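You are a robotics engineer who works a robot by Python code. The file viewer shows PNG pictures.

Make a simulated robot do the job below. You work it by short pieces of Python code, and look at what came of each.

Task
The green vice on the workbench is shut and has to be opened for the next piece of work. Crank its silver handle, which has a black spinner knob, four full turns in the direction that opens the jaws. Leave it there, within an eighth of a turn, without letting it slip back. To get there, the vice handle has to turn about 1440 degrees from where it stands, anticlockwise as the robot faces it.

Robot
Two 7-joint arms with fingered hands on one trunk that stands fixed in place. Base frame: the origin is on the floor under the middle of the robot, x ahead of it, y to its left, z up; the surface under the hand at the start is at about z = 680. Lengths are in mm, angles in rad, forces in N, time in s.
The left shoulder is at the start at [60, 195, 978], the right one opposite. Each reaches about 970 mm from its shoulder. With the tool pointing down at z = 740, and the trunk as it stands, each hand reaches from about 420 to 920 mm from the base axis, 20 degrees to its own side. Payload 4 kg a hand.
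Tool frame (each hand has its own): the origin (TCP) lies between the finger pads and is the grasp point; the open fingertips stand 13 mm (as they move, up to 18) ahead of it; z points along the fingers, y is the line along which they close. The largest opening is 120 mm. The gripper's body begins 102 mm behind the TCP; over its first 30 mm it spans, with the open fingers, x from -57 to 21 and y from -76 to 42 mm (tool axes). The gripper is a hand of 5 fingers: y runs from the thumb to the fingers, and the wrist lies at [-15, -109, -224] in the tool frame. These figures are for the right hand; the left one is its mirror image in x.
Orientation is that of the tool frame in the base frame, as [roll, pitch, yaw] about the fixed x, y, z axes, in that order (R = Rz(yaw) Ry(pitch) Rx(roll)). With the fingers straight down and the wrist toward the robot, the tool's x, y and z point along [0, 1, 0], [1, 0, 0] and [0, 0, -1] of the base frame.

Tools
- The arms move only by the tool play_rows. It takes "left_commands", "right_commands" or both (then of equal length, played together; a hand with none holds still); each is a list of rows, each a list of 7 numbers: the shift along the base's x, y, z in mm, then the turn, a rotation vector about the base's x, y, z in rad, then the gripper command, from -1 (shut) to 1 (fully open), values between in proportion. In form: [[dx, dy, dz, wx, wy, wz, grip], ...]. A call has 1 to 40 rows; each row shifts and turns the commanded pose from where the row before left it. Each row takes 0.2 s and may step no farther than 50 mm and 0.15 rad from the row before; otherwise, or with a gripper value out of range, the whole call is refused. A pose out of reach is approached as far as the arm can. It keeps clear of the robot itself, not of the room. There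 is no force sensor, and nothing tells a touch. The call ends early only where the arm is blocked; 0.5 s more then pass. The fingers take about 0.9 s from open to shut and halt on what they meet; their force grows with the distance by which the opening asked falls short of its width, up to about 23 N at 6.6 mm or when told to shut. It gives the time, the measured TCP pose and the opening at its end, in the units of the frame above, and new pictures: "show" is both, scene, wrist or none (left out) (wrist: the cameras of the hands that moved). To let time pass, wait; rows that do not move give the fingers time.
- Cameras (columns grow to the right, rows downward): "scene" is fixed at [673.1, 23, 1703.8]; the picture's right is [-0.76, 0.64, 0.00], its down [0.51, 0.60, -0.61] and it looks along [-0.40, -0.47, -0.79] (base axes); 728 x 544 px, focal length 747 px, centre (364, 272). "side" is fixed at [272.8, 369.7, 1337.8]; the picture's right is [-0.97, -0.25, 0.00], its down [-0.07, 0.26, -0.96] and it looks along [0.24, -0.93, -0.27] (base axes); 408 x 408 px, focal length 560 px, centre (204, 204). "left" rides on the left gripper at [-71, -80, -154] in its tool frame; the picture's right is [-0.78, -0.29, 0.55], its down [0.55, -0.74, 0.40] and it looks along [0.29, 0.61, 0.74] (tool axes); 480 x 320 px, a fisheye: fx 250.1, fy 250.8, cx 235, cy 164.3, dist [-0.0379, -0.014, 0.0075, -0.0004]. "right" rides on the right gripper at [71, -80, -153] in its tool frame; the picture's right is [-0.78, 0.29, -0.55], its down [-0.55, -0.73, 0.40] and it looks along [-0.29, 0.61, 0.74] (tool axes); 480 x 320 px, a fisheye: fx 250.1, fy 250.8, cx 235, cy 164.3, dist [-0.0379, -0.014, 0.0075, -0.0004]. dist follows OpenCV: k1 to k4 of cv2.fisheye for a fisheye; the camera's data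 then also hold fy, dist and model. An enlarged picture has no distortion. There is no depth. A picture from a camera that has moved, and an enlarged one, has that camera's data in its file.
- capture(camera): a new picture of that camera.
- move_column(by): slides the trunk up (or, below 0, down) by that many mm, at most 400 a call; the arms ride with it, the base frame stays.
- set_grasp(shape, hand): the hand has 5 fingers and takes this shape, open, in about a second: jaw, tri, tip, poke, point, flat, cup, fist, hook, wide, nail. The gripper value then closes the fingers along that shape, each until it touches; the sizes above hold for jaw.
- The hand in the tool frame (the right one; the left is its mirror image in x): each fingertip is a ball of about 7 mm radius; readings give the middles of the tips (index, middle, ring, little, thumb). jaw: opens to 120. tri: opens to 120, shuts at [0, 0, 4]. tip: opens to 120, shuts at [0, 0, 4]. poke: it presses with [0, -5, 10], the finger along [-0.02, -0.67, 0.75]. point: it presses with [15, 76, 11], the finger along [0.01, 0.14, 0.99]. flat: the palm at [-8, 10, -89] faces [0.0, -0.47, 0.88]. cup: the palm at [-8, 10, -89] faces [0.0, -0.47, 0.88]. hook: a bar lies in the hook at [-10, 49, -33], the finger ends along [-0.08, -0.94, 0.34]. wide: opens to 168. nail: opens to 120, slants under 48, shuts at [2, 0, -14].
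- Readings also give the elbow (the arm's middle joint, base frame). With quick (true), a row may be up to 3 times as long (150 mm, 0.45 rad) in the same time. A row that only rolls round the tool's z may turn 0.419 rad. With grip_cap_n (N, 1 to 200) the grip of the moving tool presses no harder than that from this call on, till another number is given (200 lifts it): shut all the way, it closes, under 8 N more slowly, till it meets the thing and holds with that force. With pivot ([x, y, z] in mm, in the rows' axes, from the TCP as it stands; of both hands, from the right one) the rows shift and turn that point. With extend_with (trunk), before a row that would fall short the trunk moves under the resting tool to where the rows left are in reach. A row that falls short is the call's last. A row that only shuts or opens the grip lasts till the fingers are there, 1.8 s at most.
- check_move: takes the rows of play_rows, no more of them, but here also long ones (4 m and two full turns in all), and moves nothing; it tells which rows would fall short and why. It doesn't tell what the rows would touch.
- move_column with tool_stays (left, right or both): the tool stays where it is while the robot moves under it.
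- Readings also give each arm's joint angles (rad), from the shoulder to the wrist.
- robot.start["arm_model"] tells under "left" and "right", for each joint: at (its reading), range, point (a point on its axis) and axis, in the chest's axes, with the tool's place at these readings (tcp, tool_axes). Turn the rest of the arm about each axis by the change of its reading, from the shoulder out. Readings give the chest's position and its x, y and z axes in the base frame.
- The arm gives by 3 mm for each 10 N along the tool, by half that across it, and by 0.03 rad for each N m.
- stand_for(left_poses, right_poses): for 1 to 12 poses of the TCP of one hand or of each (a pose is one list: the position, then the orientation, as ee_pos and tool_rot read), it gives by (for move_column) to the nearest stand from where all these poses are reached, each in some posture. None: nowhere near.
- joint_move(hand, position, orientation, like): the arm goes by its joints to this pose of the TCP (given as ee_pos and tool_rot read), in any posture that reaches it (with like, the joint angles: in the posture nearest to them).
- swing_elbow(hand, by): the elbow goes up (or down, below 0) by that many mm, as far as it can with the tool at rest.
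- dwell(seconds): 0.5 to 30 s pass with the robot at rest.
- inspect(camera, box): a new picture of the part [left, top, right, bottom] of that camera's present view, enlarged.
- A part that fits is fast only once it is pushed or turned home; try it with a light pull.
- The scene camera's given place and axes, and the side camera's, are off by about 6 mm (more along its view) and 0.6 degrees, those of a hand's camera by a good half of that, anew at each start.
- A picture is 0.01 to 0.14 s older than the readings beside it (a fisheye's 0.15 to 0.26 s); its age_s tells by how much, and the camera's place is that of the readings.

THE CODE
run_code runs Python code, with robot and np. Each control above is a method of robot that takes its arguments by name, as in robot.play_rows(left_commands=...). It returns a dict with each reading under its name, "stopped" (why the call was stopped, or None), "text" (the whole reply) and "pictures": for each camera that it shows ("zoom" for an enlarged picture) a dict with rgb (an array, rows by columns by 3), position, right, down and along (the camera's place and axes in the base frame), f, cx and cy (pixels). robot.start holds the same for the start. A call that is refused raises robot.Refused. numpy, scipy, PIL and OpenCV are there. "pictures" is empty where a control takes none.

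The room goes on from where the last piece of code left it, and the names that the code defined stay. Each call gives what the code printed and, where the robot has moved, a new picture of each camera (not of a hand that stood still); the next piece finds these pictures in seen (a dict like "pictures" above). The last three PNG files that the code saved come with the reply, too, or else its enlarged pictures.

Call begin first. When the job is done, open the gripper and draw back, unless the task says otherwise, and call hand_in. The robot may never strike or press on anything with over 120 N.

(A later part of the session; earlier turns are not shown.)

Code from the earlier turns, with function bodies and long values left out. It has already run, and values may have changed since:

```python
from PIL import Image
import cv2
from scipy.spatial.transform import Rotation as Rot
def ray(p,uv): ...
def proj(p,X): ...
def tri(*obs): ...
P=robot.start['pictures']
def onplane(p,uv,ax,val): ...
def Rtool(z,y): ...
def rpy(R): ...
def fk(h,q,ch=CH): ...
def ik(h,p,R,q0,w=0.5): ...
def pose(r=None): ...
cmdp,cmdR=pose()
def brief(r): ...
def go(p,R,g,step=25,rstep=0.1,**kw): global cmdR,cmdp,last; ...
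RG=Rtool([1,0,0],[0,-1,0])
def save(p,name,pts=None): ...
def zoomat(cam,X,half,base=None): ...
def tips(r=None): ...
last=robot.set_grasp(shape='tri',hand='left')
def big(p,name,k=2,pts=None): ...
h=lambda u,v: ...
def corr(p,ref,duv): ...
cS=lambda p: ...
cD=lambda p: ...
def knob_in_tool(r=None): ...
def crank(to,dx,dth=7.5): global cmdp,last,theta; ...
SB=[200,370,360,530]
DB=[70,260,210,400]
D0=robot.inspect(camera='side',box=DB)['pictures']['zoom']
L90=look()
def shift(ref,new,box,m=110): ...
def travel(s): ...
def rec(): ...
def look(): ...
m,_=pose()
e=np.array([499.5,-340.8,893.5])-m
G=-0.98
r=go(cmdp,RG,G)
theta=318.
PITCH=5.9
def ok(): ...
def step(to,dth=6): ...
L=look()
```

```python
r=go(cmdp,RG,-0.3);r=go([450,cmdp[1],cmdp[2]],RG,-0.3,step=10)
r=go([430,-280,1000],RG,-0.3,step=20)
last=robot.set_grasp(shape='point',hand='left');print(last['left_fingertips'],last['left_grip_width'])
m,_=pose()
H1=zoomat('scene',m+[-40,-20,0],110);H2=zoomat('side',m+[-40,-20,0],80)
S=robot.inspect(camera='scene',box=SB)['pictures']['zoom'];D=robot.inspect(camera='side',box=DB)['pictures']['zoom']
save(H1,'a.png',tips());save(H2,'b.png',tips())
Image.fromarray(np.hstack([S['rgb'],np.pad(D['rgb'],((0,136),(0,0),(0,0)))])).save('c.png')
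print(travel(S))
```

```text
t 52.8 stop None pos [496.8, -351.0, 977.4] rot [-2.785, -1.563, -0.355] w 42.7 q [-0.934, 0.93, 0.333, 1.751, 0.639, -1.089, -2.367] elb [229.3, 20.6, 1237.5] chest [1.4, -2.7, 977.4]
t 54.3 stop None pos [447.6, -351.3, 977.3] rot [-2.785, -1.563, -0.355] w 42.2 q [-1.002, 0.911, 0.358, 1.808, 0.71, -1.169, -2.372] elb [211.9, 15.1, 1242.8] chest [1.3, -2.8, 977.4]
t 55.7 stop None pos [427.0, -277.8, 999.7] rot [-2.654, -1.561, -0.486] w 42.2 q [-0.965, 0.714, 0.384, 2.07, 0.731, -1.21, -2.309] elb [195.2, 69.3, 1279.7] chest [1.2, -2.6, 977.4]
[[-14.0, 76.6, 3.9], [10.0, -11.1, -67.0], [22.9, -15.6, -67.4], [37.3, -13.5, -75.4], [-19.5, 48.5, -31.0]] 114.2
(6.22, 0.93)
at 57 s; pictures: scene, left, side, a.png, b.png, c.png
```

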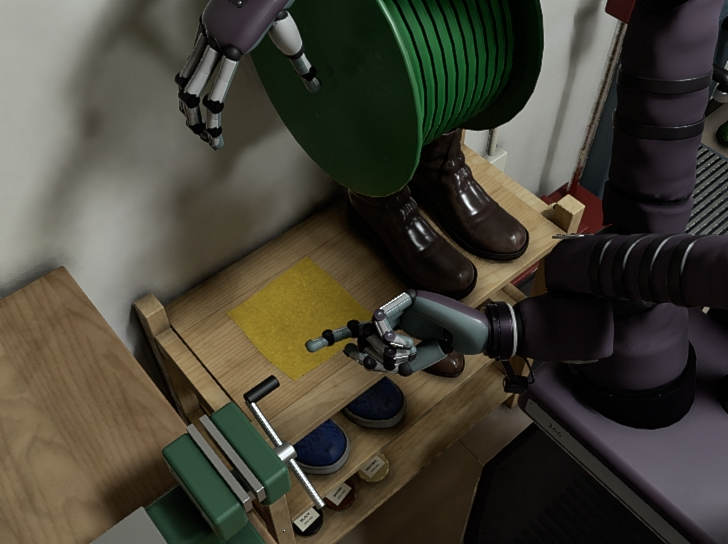

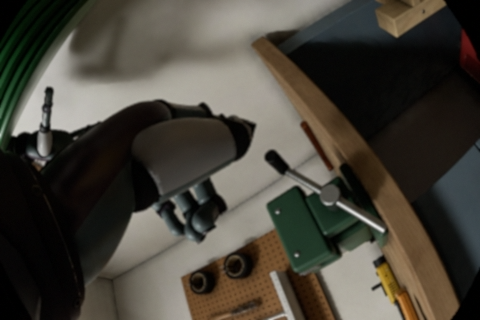

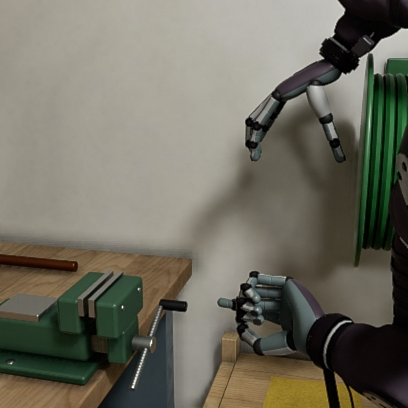

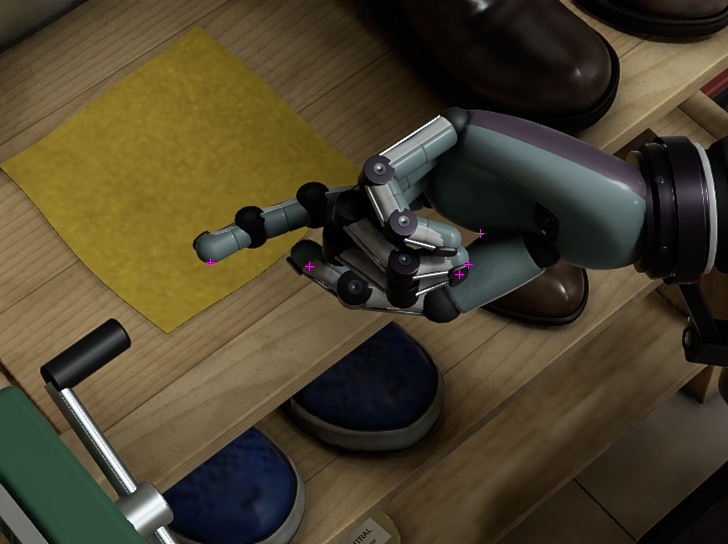

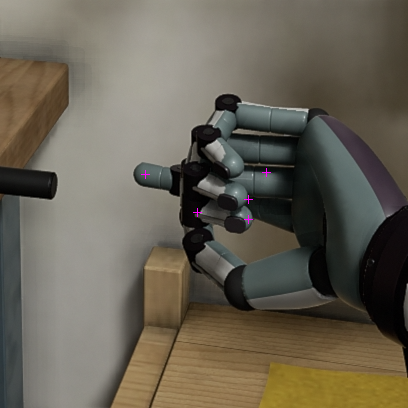

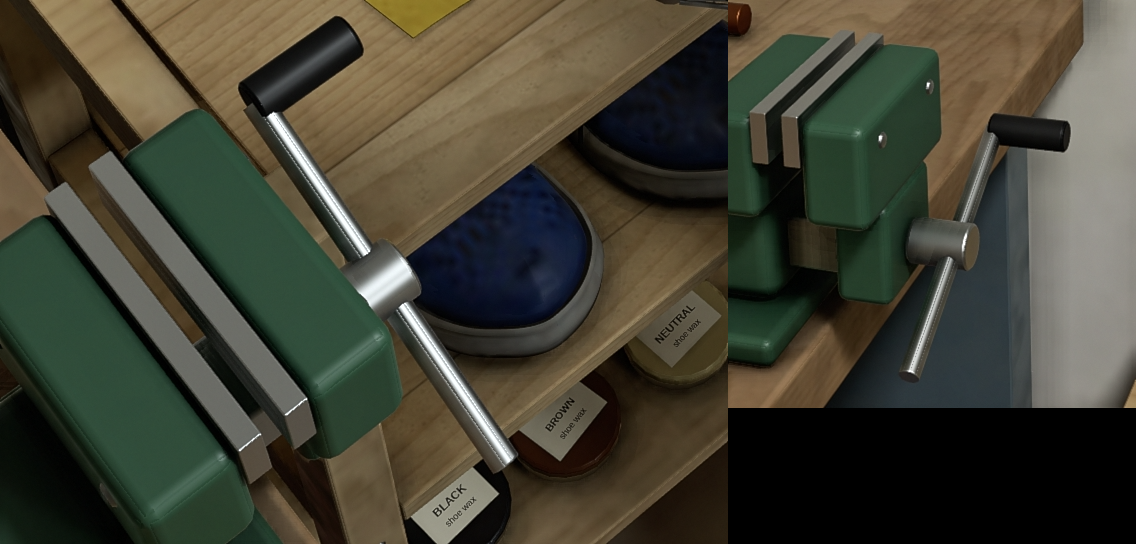

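```python
def angle(S,D,ks,kd,rs,rd):
    ke=tri((cS(S),ks),(cD(D),kd));re=tri((cS(S),rs),(cD(D),rd));d=ke[0]-re[0]
    print(ke,re,'angle',np.degrees(np.arctan2(d[2],-d[1]))%360,'mid',(ke[0]+re[0])/2)
angle(S,D,(349,35),(338,136),(503,465),(181,377))
RP=Rot.from_rotvec([0,0,0.12]).as_matrix()@RG
TIP=np.array([-14.3,76.4,4.0]);RF=56.
HY,HZ=-291.5,942.3
def barx(th):return 527.5-6.0*th/360
def fpos(phi,x):
    t=np.radians(phi);return np.array([x,HY-RF*np.cos(t),HZ+RF*np.sin(t)])
def tcp_for(phi,x):return fpos(phi,x)-RP@TIP
rows=[];p=cmdp.copy()
q=tcp_for(180,480);rows.append(list(q-p)+list(Rot.from_matrix(RP@cmdR.T).as_rotvec())+[1]);p=q
for phi in range(180,180+1081,30):
    q=tcp_for(phi,barx(phi+192)+10);rows.append(list(q-p)+[0,0,0,1]);p=q
print(len(rows),robot.check_move(left_commands=[[float(v) for v in r_] for r_ in rows])['text'])
qq=np.array(last['left_joint angles'])
for phi in range(180,541,45):
    qq,e=ik('left',tcp_for(phi,520),RP,qq);print(phi,round(e,1),qq,fk('left',qq)[2][3],fk('left',qq)[2][5])
```

```text
(array([ 484. , -354.2,  973.9]), [0.2, 0.2]) (array([ 521.6, -230. ,  909.6]), [0.8, 0.8]) angle 27.37120657758036 mid [ 502.8  -292.1   941.75]
38 every row is in reach
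left fingertips at the last pose, as now bent (base frame): [[510.0, -233.0, 943.0], [429.0, -155.0, 967.0], [427.0, -151.0, 980.0], [421.0, -154.0, 994.0], [473.0, -209.0, 937.0]]
180 0.0 [-0.79  0.69  0.27  2.26  0.54 -1.29 -2.14] [ 230.25  105.92 1275.47] [271.77 -79.1  971.61]
225 0.0 [-0.8   0.82  0.26  2.21  0.51 -1.38 -2.11] [ 251.6    70.71 1248.87] [271.77 -95.51 932.01]
270 0.0 [-0.83  0.93  0.27  2.09  0.53 -1.38 -2.14] [ 258.21   40.21 1227.74] [ 271.77 -135.1   915.61]
315 0.0 [-0.86  0.95  0.3   1.97  0.58 -1.32 -2.22] [ 251.68   28.99 1225.64] [ 271.77 -174.7   932.02]
360 0.0 [-0.88  0.88  0.32  1.92  0.65 -1.24 -2.3 ] [ 239.57   40.91 1241.78] [ 271.77 -191.1   971.63]
405 0.0 [-0.87  0.77  0.33  1.96  0.69 -1.17 -2.34] [ 225.84   71.86 1265.75] [ 271.77 -174.7  1011.23]
450 0.0 [-0.83  0.65  0.33  2.07  0.68 -1.15 -2.32] [ 214.41  106.93 1284.23] [ 271.77 -135.1  1027.63]
495 0.0 [-0.79  0.61  0.31  2.19  0.62 -1.19 -2.23] [ 215.12  123.73 1288.17] [ 271.77  -95.5  1011.22]
540 0.0 [-0.77  0.69  0.29  2.26  0.54 -1.3  -2.15] [ 234.06  108.92 1274.15] [271.77 -79.1  971.61]
at 57 s; pictures: scene, side
```

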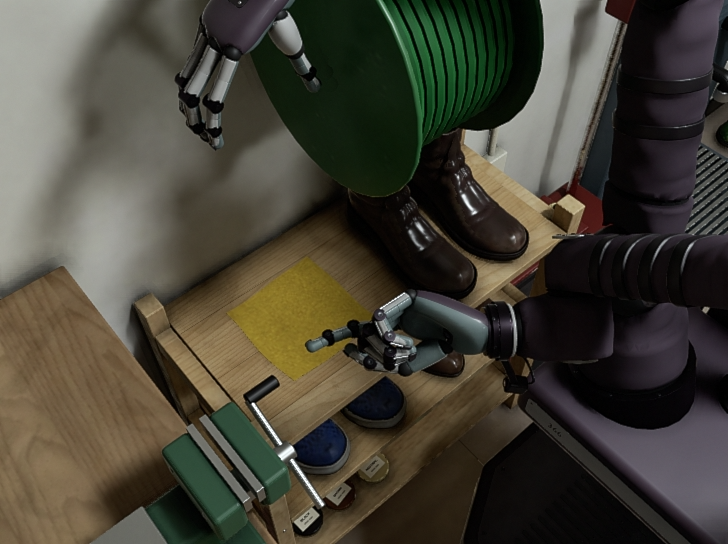

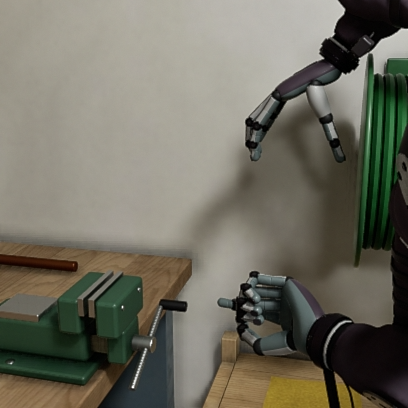

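```python
def tipm():
    m,R=pose();return m+R@np.array(last['left_fingertips'][0])
OFF=np.array([3,-2.5,-1.0])
r=go(tcp_for(180,460)+OFF,RP,1,step=20);print(tipm())
r=go(tcp_for(180,505)+OFF,RP,1,step=12);print(tipm())
r=go(tcp_for(180,barx(387)+7)+OFF,RP,1,step=6);print(tipm(),fpos(180,barx(387)+7),last['left_fingertips'])
def look():
    s=robot.inspect(camera='scene',box=SB)['pictures']['zoom'];d=robot.inspect(camera='side',box=DB)['pictures']['zoom'];return None,s,d
L=look()
```

```text
t 59.3 stop None pos [445.1, -159.5, 958.2] rot [-2.906, -1.566, -0.117] w 114.2 q [-0.88, 0.663, 0.332, 2.342, 0.677, -1.389, -2.136] elb [208.7, 99.4, 1283.0] chest [1.3, -2.3, 977.9]
[ 457.32 -233.86  943.9 ]
t 60.7 stop None pos [490.0, -160.6, 954.6] rot [-2.946, -1.566, -0.075] w 114.2 q [-0.824, 0.681, 0.272, 2.283, 0.578, -1.316, -2.128] elb [222.8, 102.6, 1278.4] chest [1.4, -2.3, 977.9]
[ 502.37 -234.94  940.31]
t 62.0 stop None pos [513.3, -160.7, 956.4] rot [-2.621, -1.565, -0.4] w 114.2 q [-0.796, 0.684, 0.246, 2.248, 0.532, -1.272, -2.126] elb [232.1, 105.2, 1280.5] chest [1.5, -2.3, 977.9]
[ 525.66 -235.01  941.97] [ 528.05 -235.5   942.3 ] [[-14.2, 75.3, 3.4], [9.7, -10.5, -68.2], [24.5, -12.9, -73.5], [36.5, -11.8, -80.0], [-18.7, 47.0, -29.8]]
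at 62 s; pictures: scene, left, side, 141_zoom.png, 142_zoom.png
```

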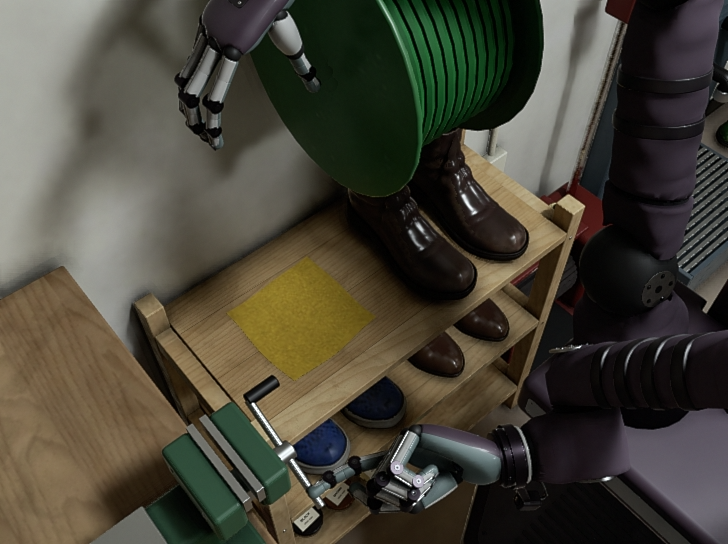

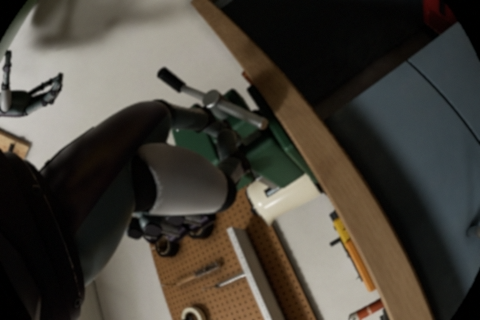

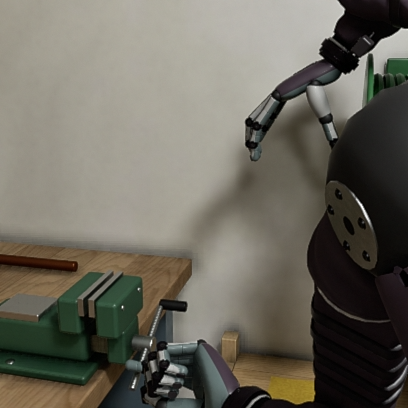

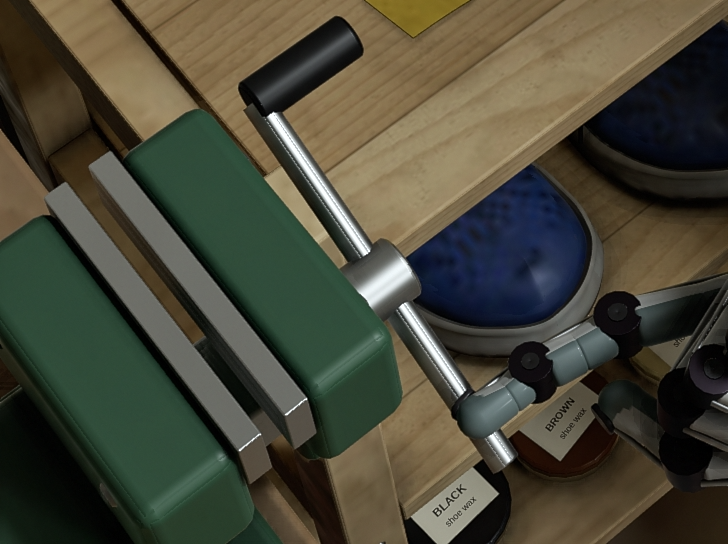

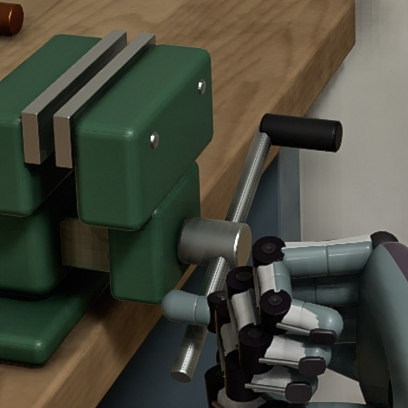

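```python
OFF=np.array([5,-2.5,-1.0]);phi=180.
def th_of(ph):return ph+12.4+180
def push(to,dph=7.5):
    global phi,cmdp,last
    n=int(np.ceil(abs(to-phi)/dph));rows=[];p=cmdp.copy()
    for i in range(1,n+1):
        f=phi+(to-phi)*i/n;q=tcp_for(f,barx(max(387,th_of(f)))+7)+OFF
        rows.append([float(v) for v in q-p]+[0,0,0,1]);p=q
    last=robot.play_rows(left_commands=rows);cmdp=p;phi=to
    t=tipm();e=t-fpos(phi,barx(th_of(phi))+7)
    print('phi',phi,'theta~',th_of(phi),'stop',last['stopped'],'tip',t,'err',e,'r',np.hypot(t[1]-HY,t[2]-HZ).round(1),'idx',last['left_fingertips'][0],'q',last['left_joint angles'])
    return (not last['stopped']) and np.abs(e).max()<8
def expect(L,th):
    t=np.radians(th);x=barx(th)
    return [np.array([x-36.8,-292-70*np.cos(t),942+70*np.sin(t)]),np.array([x,-292+70*np.cos(t),942-70*np.sin(t)])]
def show(L,th,name):
    ims=[]
    for p in(cS(L[1]),cD(L[2])):
        im=p['rgb'].copy()
        for X in expect(L,th):
            u,v=proj(p,X);cv2.drawMarker(im,(int(round(u)),int(round(v))),(255,0,255),cv2.MARKER_CROSS,11,1)
        ims.append(np.pad(im,((0,544-im.shape[0]),(0,0),(0,0))))
    Image.fromarray(np.hstack(ims)).save(name)
for to,nm in((225,'a.png'),(270,'b.png')):
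    good=push(to,6);L=look();show(L,th_of(phi),nm);print('travel',travel(L[1]))
    if not good:break
```

```text
phi 225 theta~ 417.4 stop None tip [ 532.12 -248.8   902.74] err [4.58 3.1  0.03] r 58.2 idx [-15.4, 74.7, 4.9] q [-0.799, 0.819, 0.23, 2.197, 0.492, -1.351, -2.087]
travel (6.23, 0.91)
phi 270 theta~ 462.4 stop None tip [ 526.72 -289.44  884.38] err [-0.07  2.06 -1.92] r 58.0 idx [-15.8, 75.3, 3.9] q [-0.827, 0.925, 0.253, 2.077, 0.522, -1.356, -2.131]
travel (6.65, 0.93)
at 66 s; pictures: scene, left, side, a.png, b.png
```

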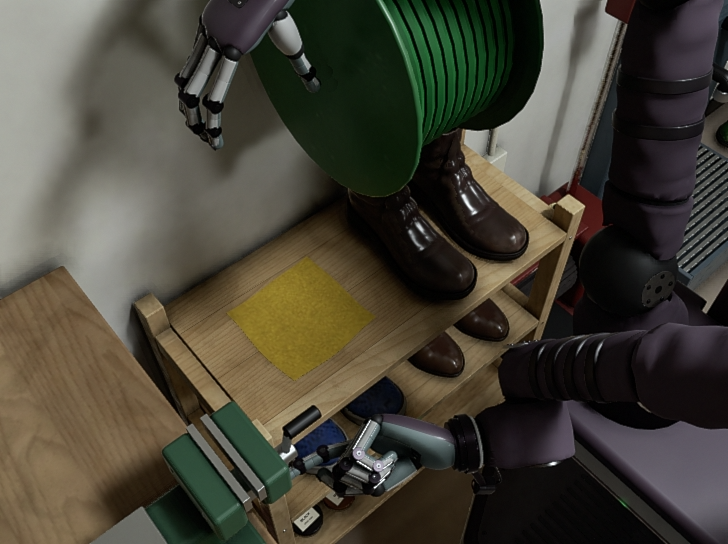

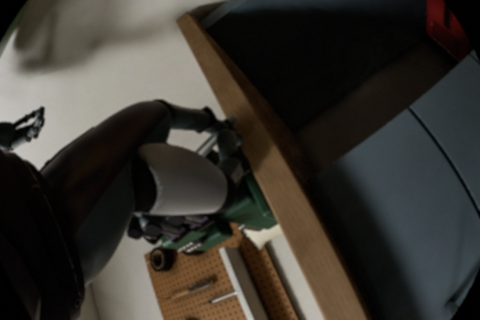

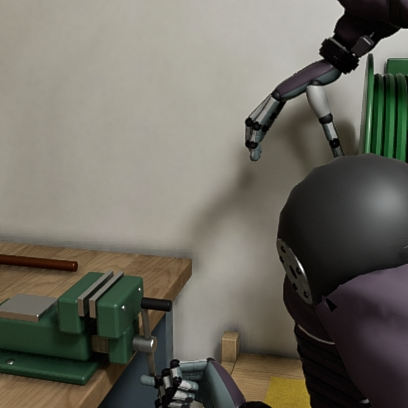

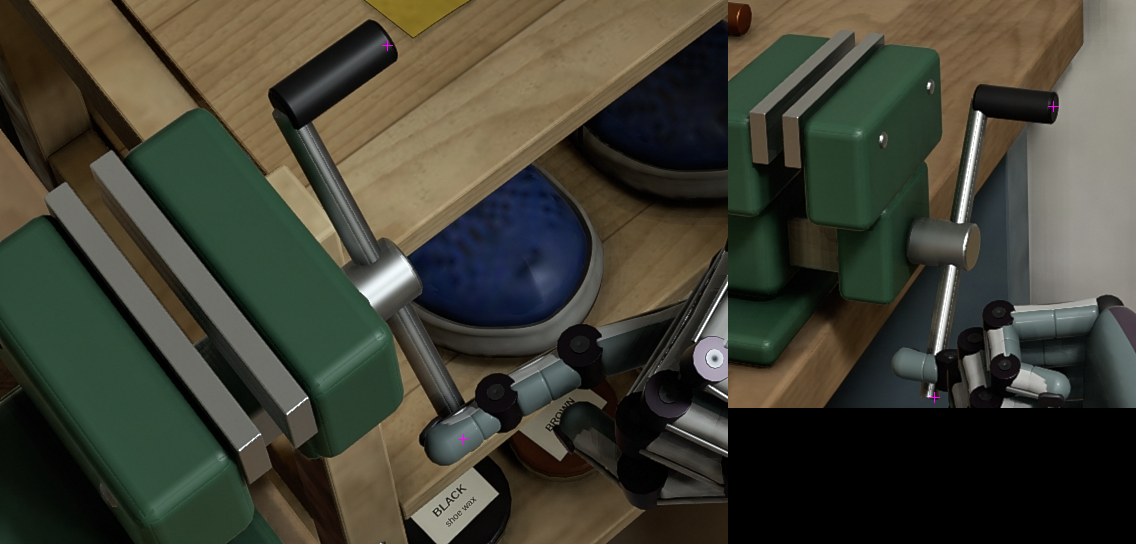

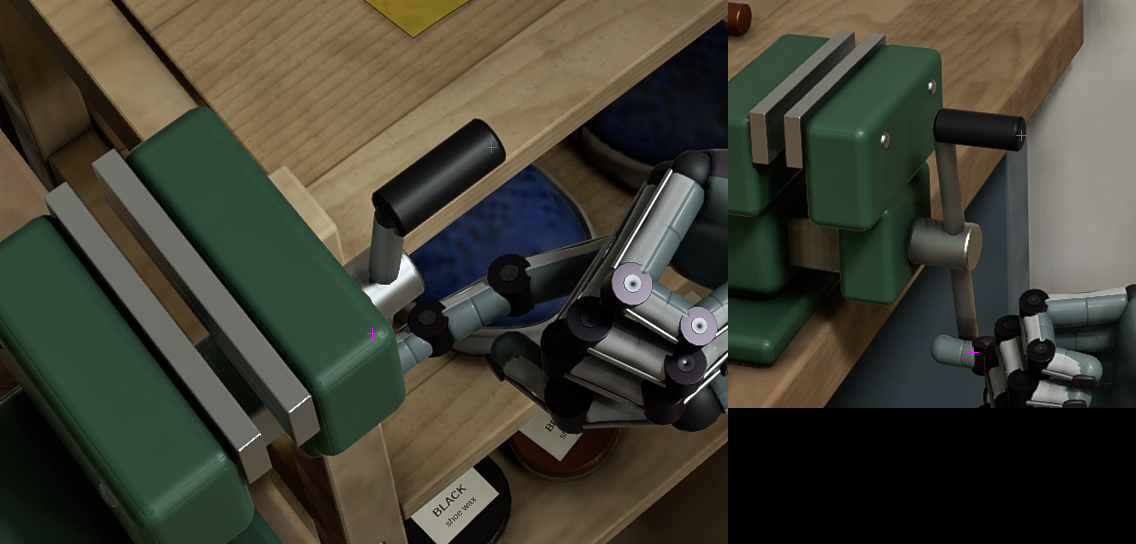

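```python
def travel2(d):
    du,dv,mx=shift(D0,d,(120,100,190,160))
    X=np.array([552,-280,1004.]);J=proj(D0,X+[-1,0,0])-proj(D0,X)
    return round(float(np.array([du,dv])@J/(J@J)),2),mx
print(travel2(L90[2]),travel2(D),travel2(L[2]))
RF=54.;OFF=np.array([4,-3,0.])
for to,nm in((360,'a.png'),(450,'b.png'),(540,'c.png')):
    good=push(to,7.5);L=look();show(L,th_of(phi),nm);print('travel',travel(L[1]),travel2(L[2]))
    if not good:break
```

```text
(1.49, 0.94) (6.53, 0.96) (7.87, 0.94)
phi 360 theta~ 552.4 stop None tip [ 524.22 -344.52  941.71] err [-1.08  0.98 -0.59] r 53.0 idx [-14.4, 77.1, 3.4] q [-0.878, 0.874, 0.305, 1.918, 0.648, -1.216, -2.293]
travel (7.99, 0.88) (9.4, 0.96)
phi 450 theta~ 642.4 stop None tip [ 523.92 -291.43  997.54] err [0.13 0.07 1.24] r 55.2 idx [-14.2, 75.6, 4.3] q [-0.846, 0.651, 0.298, 2.063, 0.681, -1.133, -2.302]
travel (10.09, 0.95) (10.97, 0.89)
phi 540 theta~ 732.4 stop None tip [ 525.1  -235.31  946.66] err [2.8  2.19 4.36] r 56.4 idx [-14.3, 74.7, 5.2] q [-0.77, 0.682, 0.279, 2.244, 0.531, -1.279, -2.14]
travel (11.12, 0.9) (12.44, 0.96)
at 75 s; pictures: scene, left, side, a.png, b.png, c.png
```

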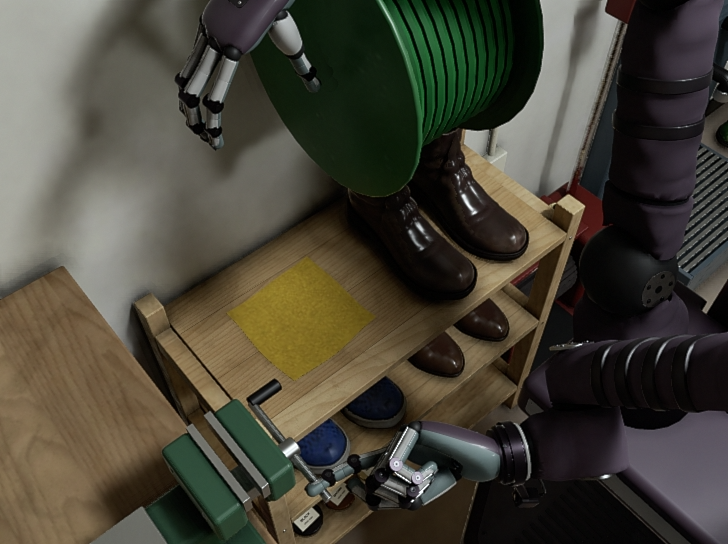

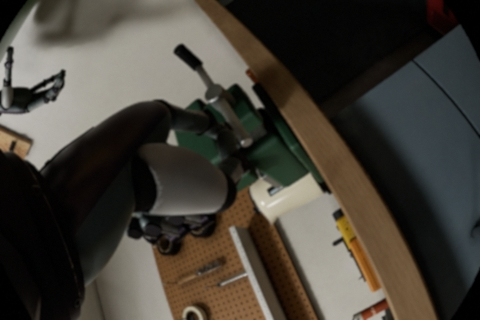

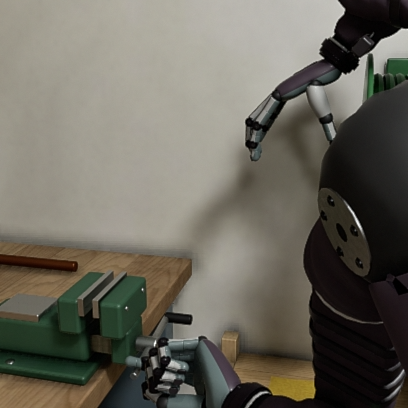

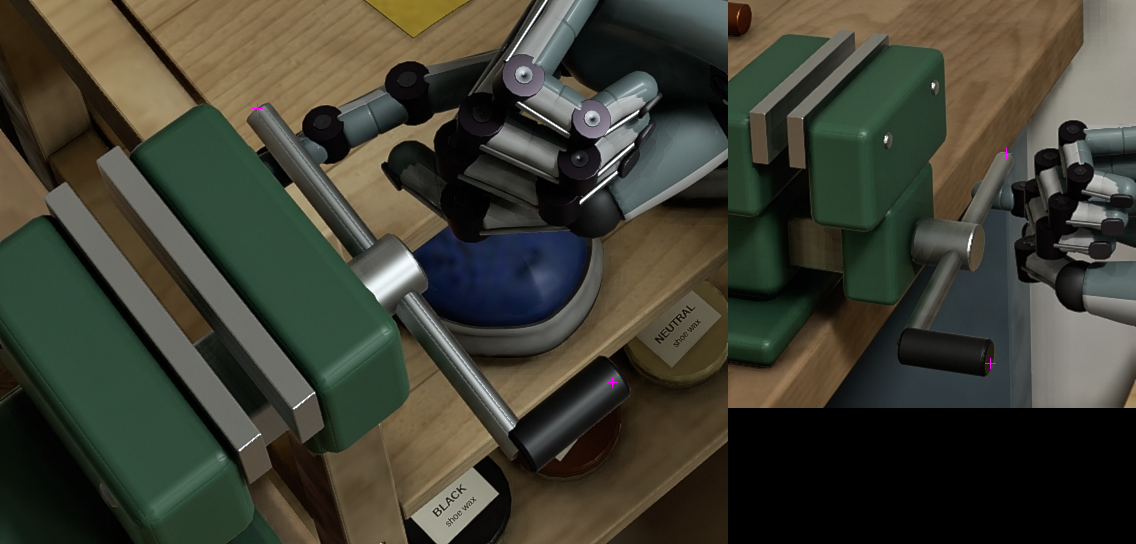

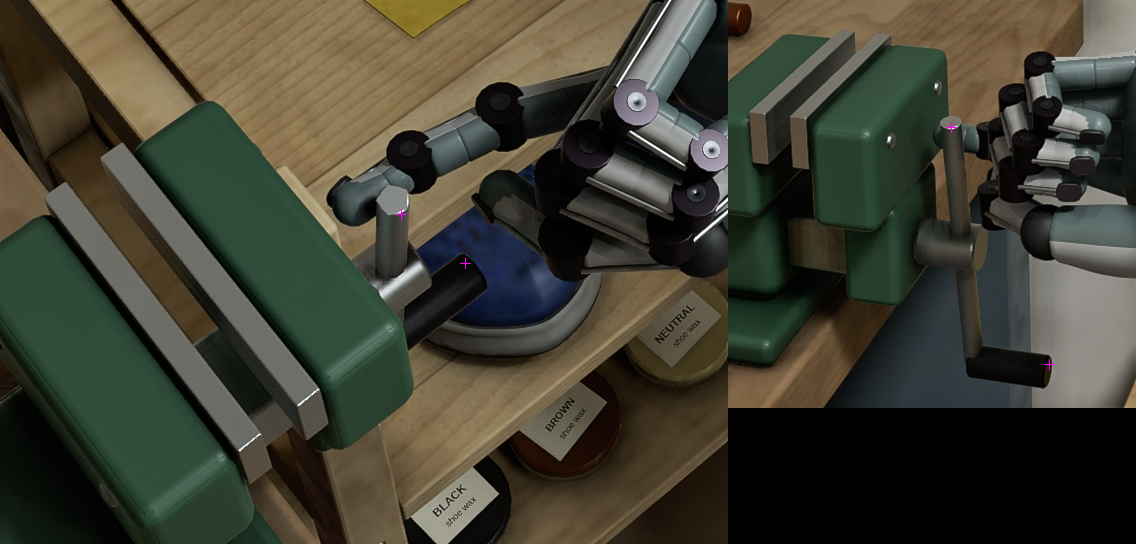

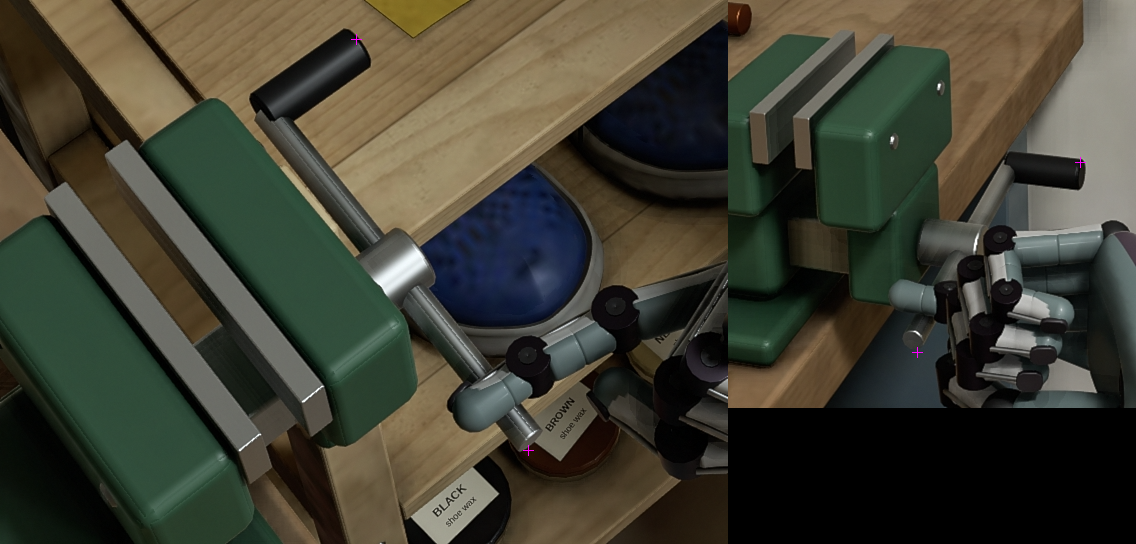

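```python
for to,nm in((630,'a.png'),(720,'a.png'),(810,'b.png'),(900,'c.png')):
    good=push(to,7.5);L=look();show(L,th_of(phi),nm);print('travel',travel2(L[2]))
    if not good:break
```

```text
phi 630 theta~ 822.4 stop None tip [ 522.38 -292.01  886.67] err [ 1.59 -0.51 -1.63] r 55.6 idx [-15.1, 76.7, 3.6] q [-0.824, 0.918, 0.271, 2.087, 0.532, -1.365, -2.143]
travel (14.12, 0.9)
phi 720 theta~ 912.4 stop None tip [ 521.88 -345.71  940.02] err [ 2.58 -0.21 -2.28] r 54.3 idx [-15.9, 76.6, 3.4] q [-0.874, 0.874, 0.316, 1.923, 0.651, -1.227, -2.3]
travel (15.56, 0.93)
phi 810 theta~ 1002.4 stop None tip [ 517.94 -290.7   998.99] err [0.15 0.8  2.69] r 56.7 idx [-13.8, 75.4, 3.1] q [-0.829, 0.648, 0.33, 2.075, 0.686, -1.15, -2.313]
travel (17.22, 0.83)
phi 900 theta~ 1092.4 stop None tip [ 516.94 -234.4   944.88] err [0.65 3.1  2.58] r 57.2 idx [-14.3, 73.7, 3.4] q [-0.757, 0.682, 0.307, 2.257, 0.541, -1.299, -2.152]
travel (18.74, 0.91)
at 87 s; pictures: scene, left, side, a.png, b.png, c.png
```

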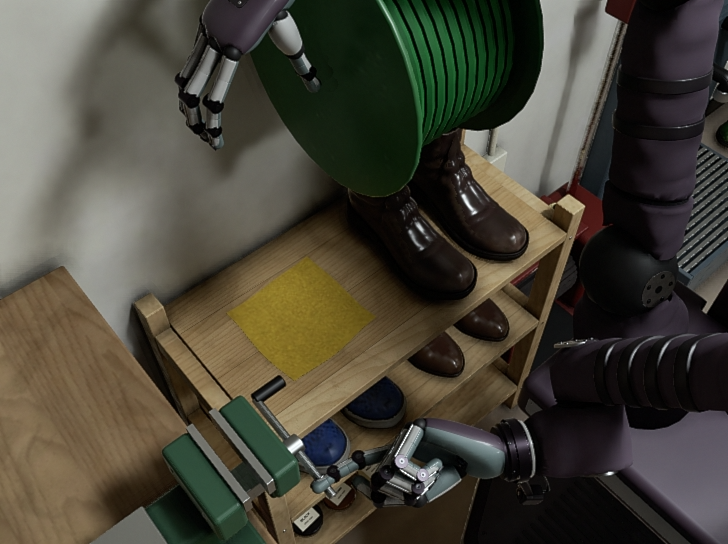

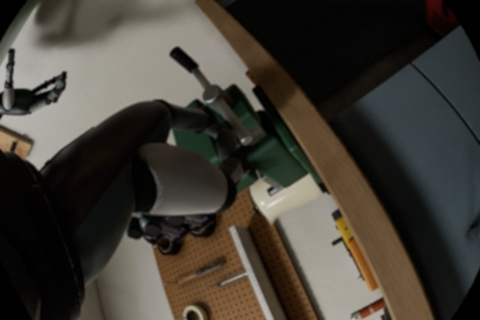

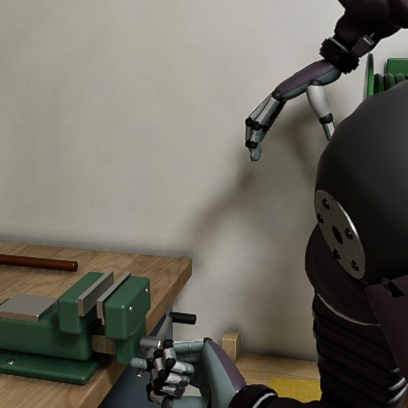

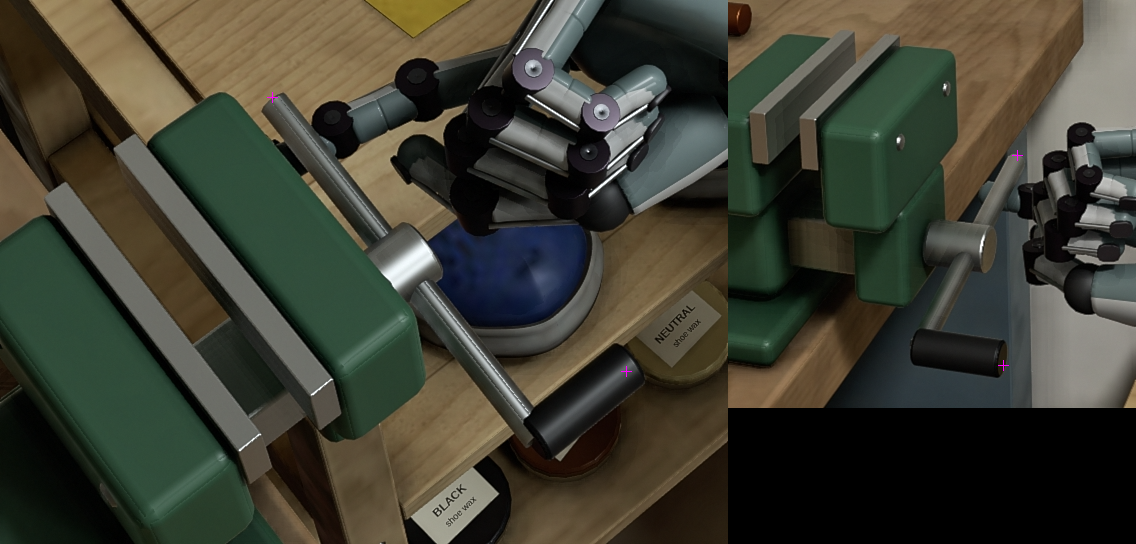

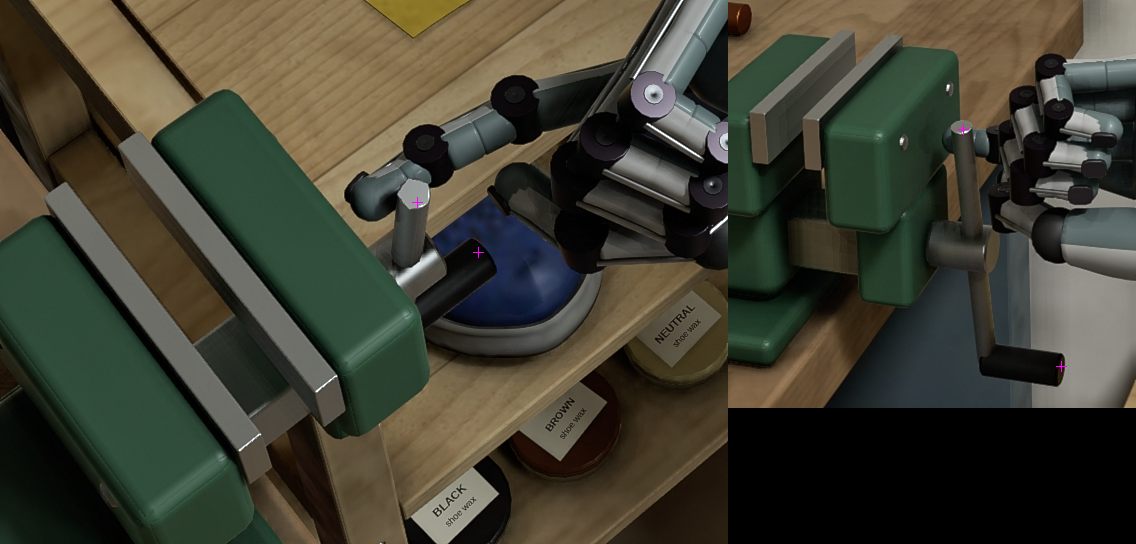

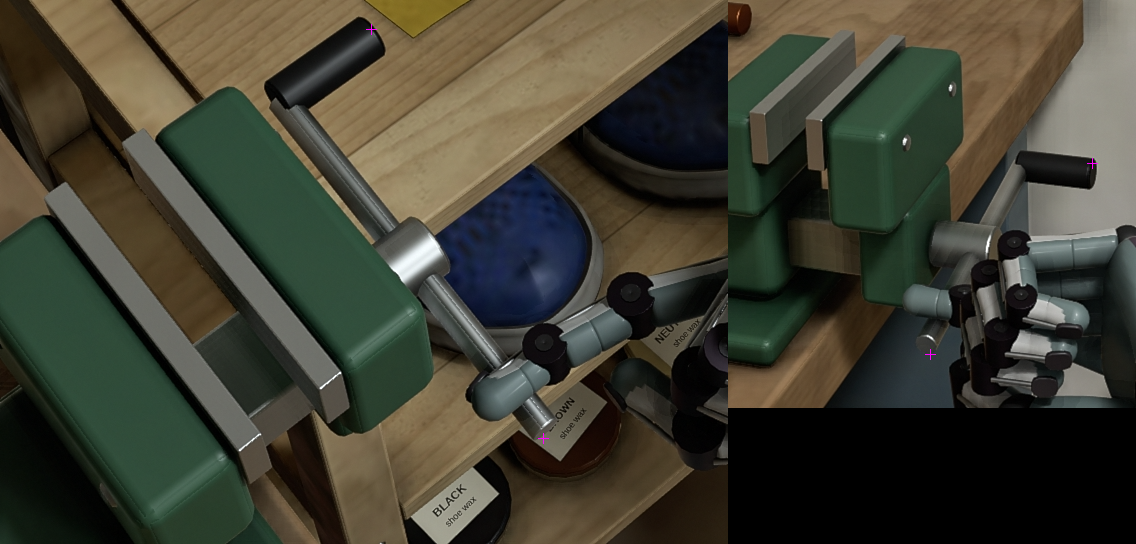

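```python
for to,nm in((990,'a.png'),(1080,'a.png'),(1170,'b.png'),(1254,'c.png')):
    good=push(to,7.5);L=look();show(L,th_of(phi) if to<1200 else 1440,nm);print('travel',travel2(L[2]))
    if not good:break
```

```text
phi 990 theta~ 1182.4 stop None tip [ 518.24 -288.61  887.4 ] err [ 3.44  2.89 -0.9 ] r 55.0 idx [-16.6, 74.7, 4.2] q [-0.798, 0.918, 0.311, 2.1, 0.529, -1.386, -2.166]
travel (20.39, 0.88)
phi 1080 theta~ 1272.4 stop None tip [ 515.82 -346.87  940.48] err [ 2.53 -1.37 -1.82] r 55.4 idx [-15.3, 76.9, 4.2] q [-0.864, 0.876, 0.346, 1.93, 0.656, -1.246, -2.314]
travel (21.9, 0.92)
phi 1170 theta~ 1362.4 stop None tip [ 514.45 -290.87  996.53] err [2.66 0.63 0.23] r 54.2 idx [-14.5, 76.4, 4.5] q [-0.813, 0.651, 0.358, 2.082, 0.689, -1.168, -2.325]
travel (23.49, 0.81)
phi 1254 theta~ 1446.4 stop None tip [ 515.07 -234.97  950.7 ] err [4.68 2.83 2.76] r 57.2 idx [-14.3, 73.9, 5.7] q [-0.742, 0.668, 0.34, 2.262, 0.557, -1.299, -2.175]
travel (24.9, 0.94)
at 100 s; pictures: scene, left, side, a.png, b.png, c.png
```

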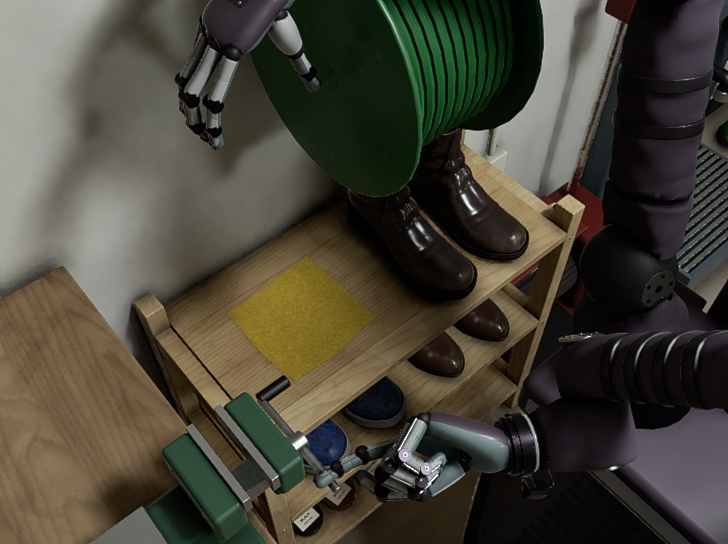

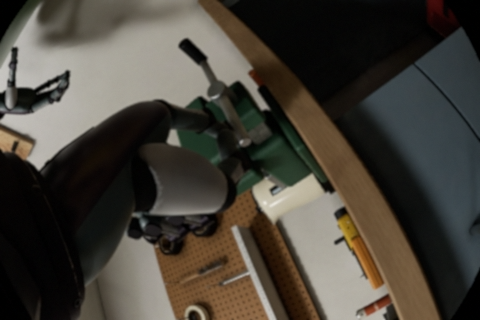

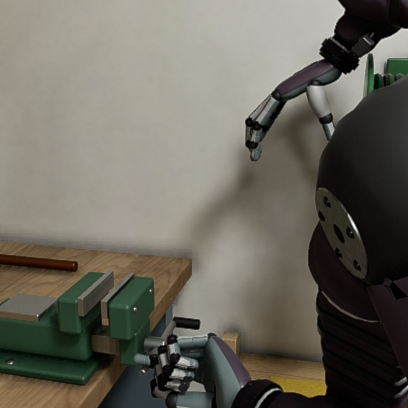

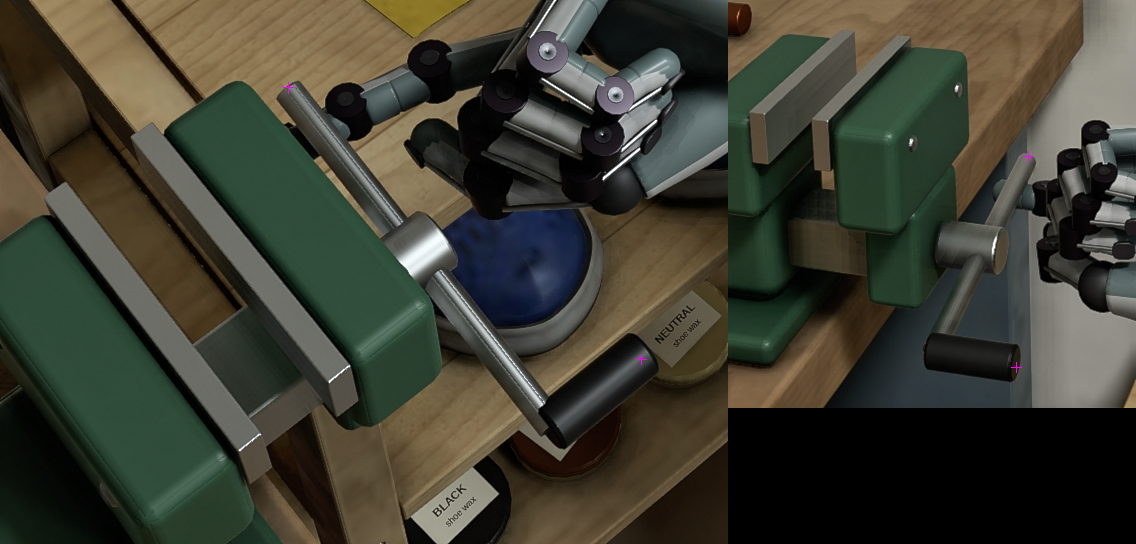

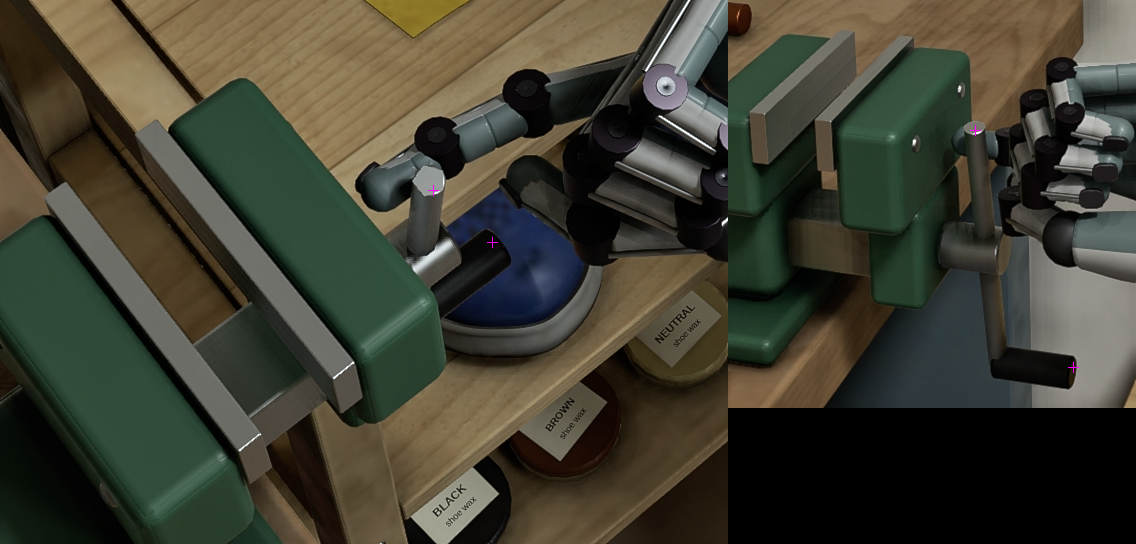

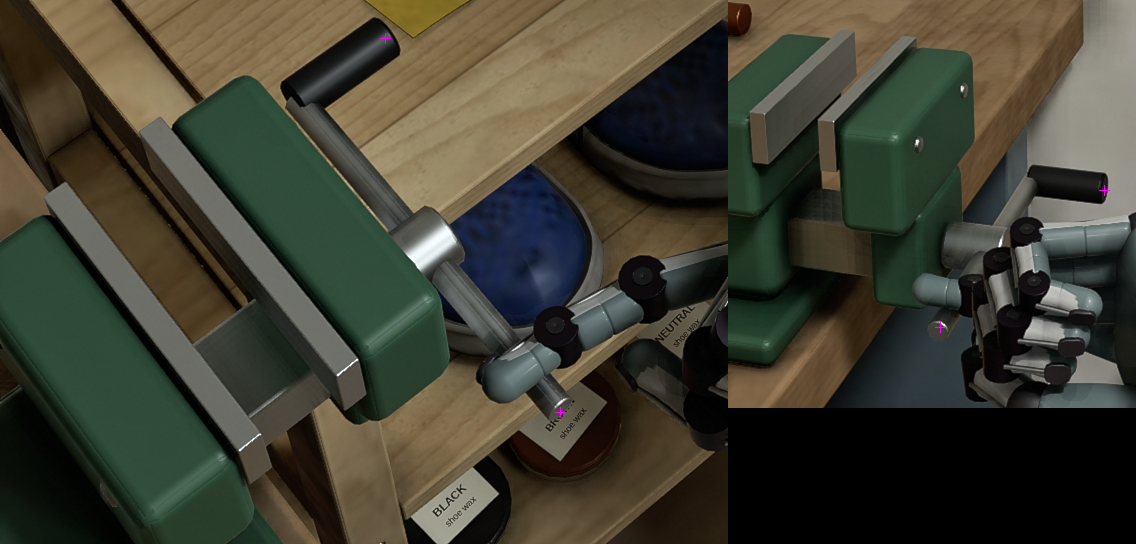

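```python
r=go(cmdp+[0,0,12],RP,1,step=6)
r=go(cmdp+[-70,0,0],RP,1,step=12)
r=go([400,-170,1060],RP,1,step=20)
last=robot.set_grasp(shape='jaw',hand='left');print(last['left_shape'],last['left_grip_width'],last['left_ee_pos'])
last=robot.dwell(seconds=5)
L=look();show(L,1440,'a.png');print('travel',travel2(L[2]))
now=robot.capture(camera='scene')['pictures']['scene']
Image.fromarray(np.hstack([P['scene']['rgb'],now['rgb']])).save('b.png')
```

```text
t 100.5 stop None pos [500.4, -162.1, 974.0] rot [-2.998, -1.565, -0.023] w 0.0 q [-0.745, 0.639, 0.342, 2.258, 0.578, -1.265, -2.197] elb [226.3, 124.8, 1282.8] chest [1.4, -2.3, 977.9]
t 102.2 stop None pos [430.7, -164.2, 974.2] rot [-2.998, -1.565, -0.023] w 0.0 q [-0.855, 0.62, 0.41, 2.347, 0.731, -1.386, -2.196] elb [199.5, 111.6, 1289.9] chest [1.2, -2.3, 977.9]
t 103.8 stop None pos [399.1, -164.8, 1062.9] rot [-2.716, -1.565, -0.305] w 0.0 q [-0.904, 0.368, 0.476, 2.297, 0.958, -1.201, -2.398] elb [143.8, 177.3, 1320.2] chest [1.1, -2.2, 977.9]
jaw 112.1 [399.2, -164.9, 1062.9]
travel (24.91, 0.94)
at 111 s; pictures: scene, left, side, a.png, b.png
```

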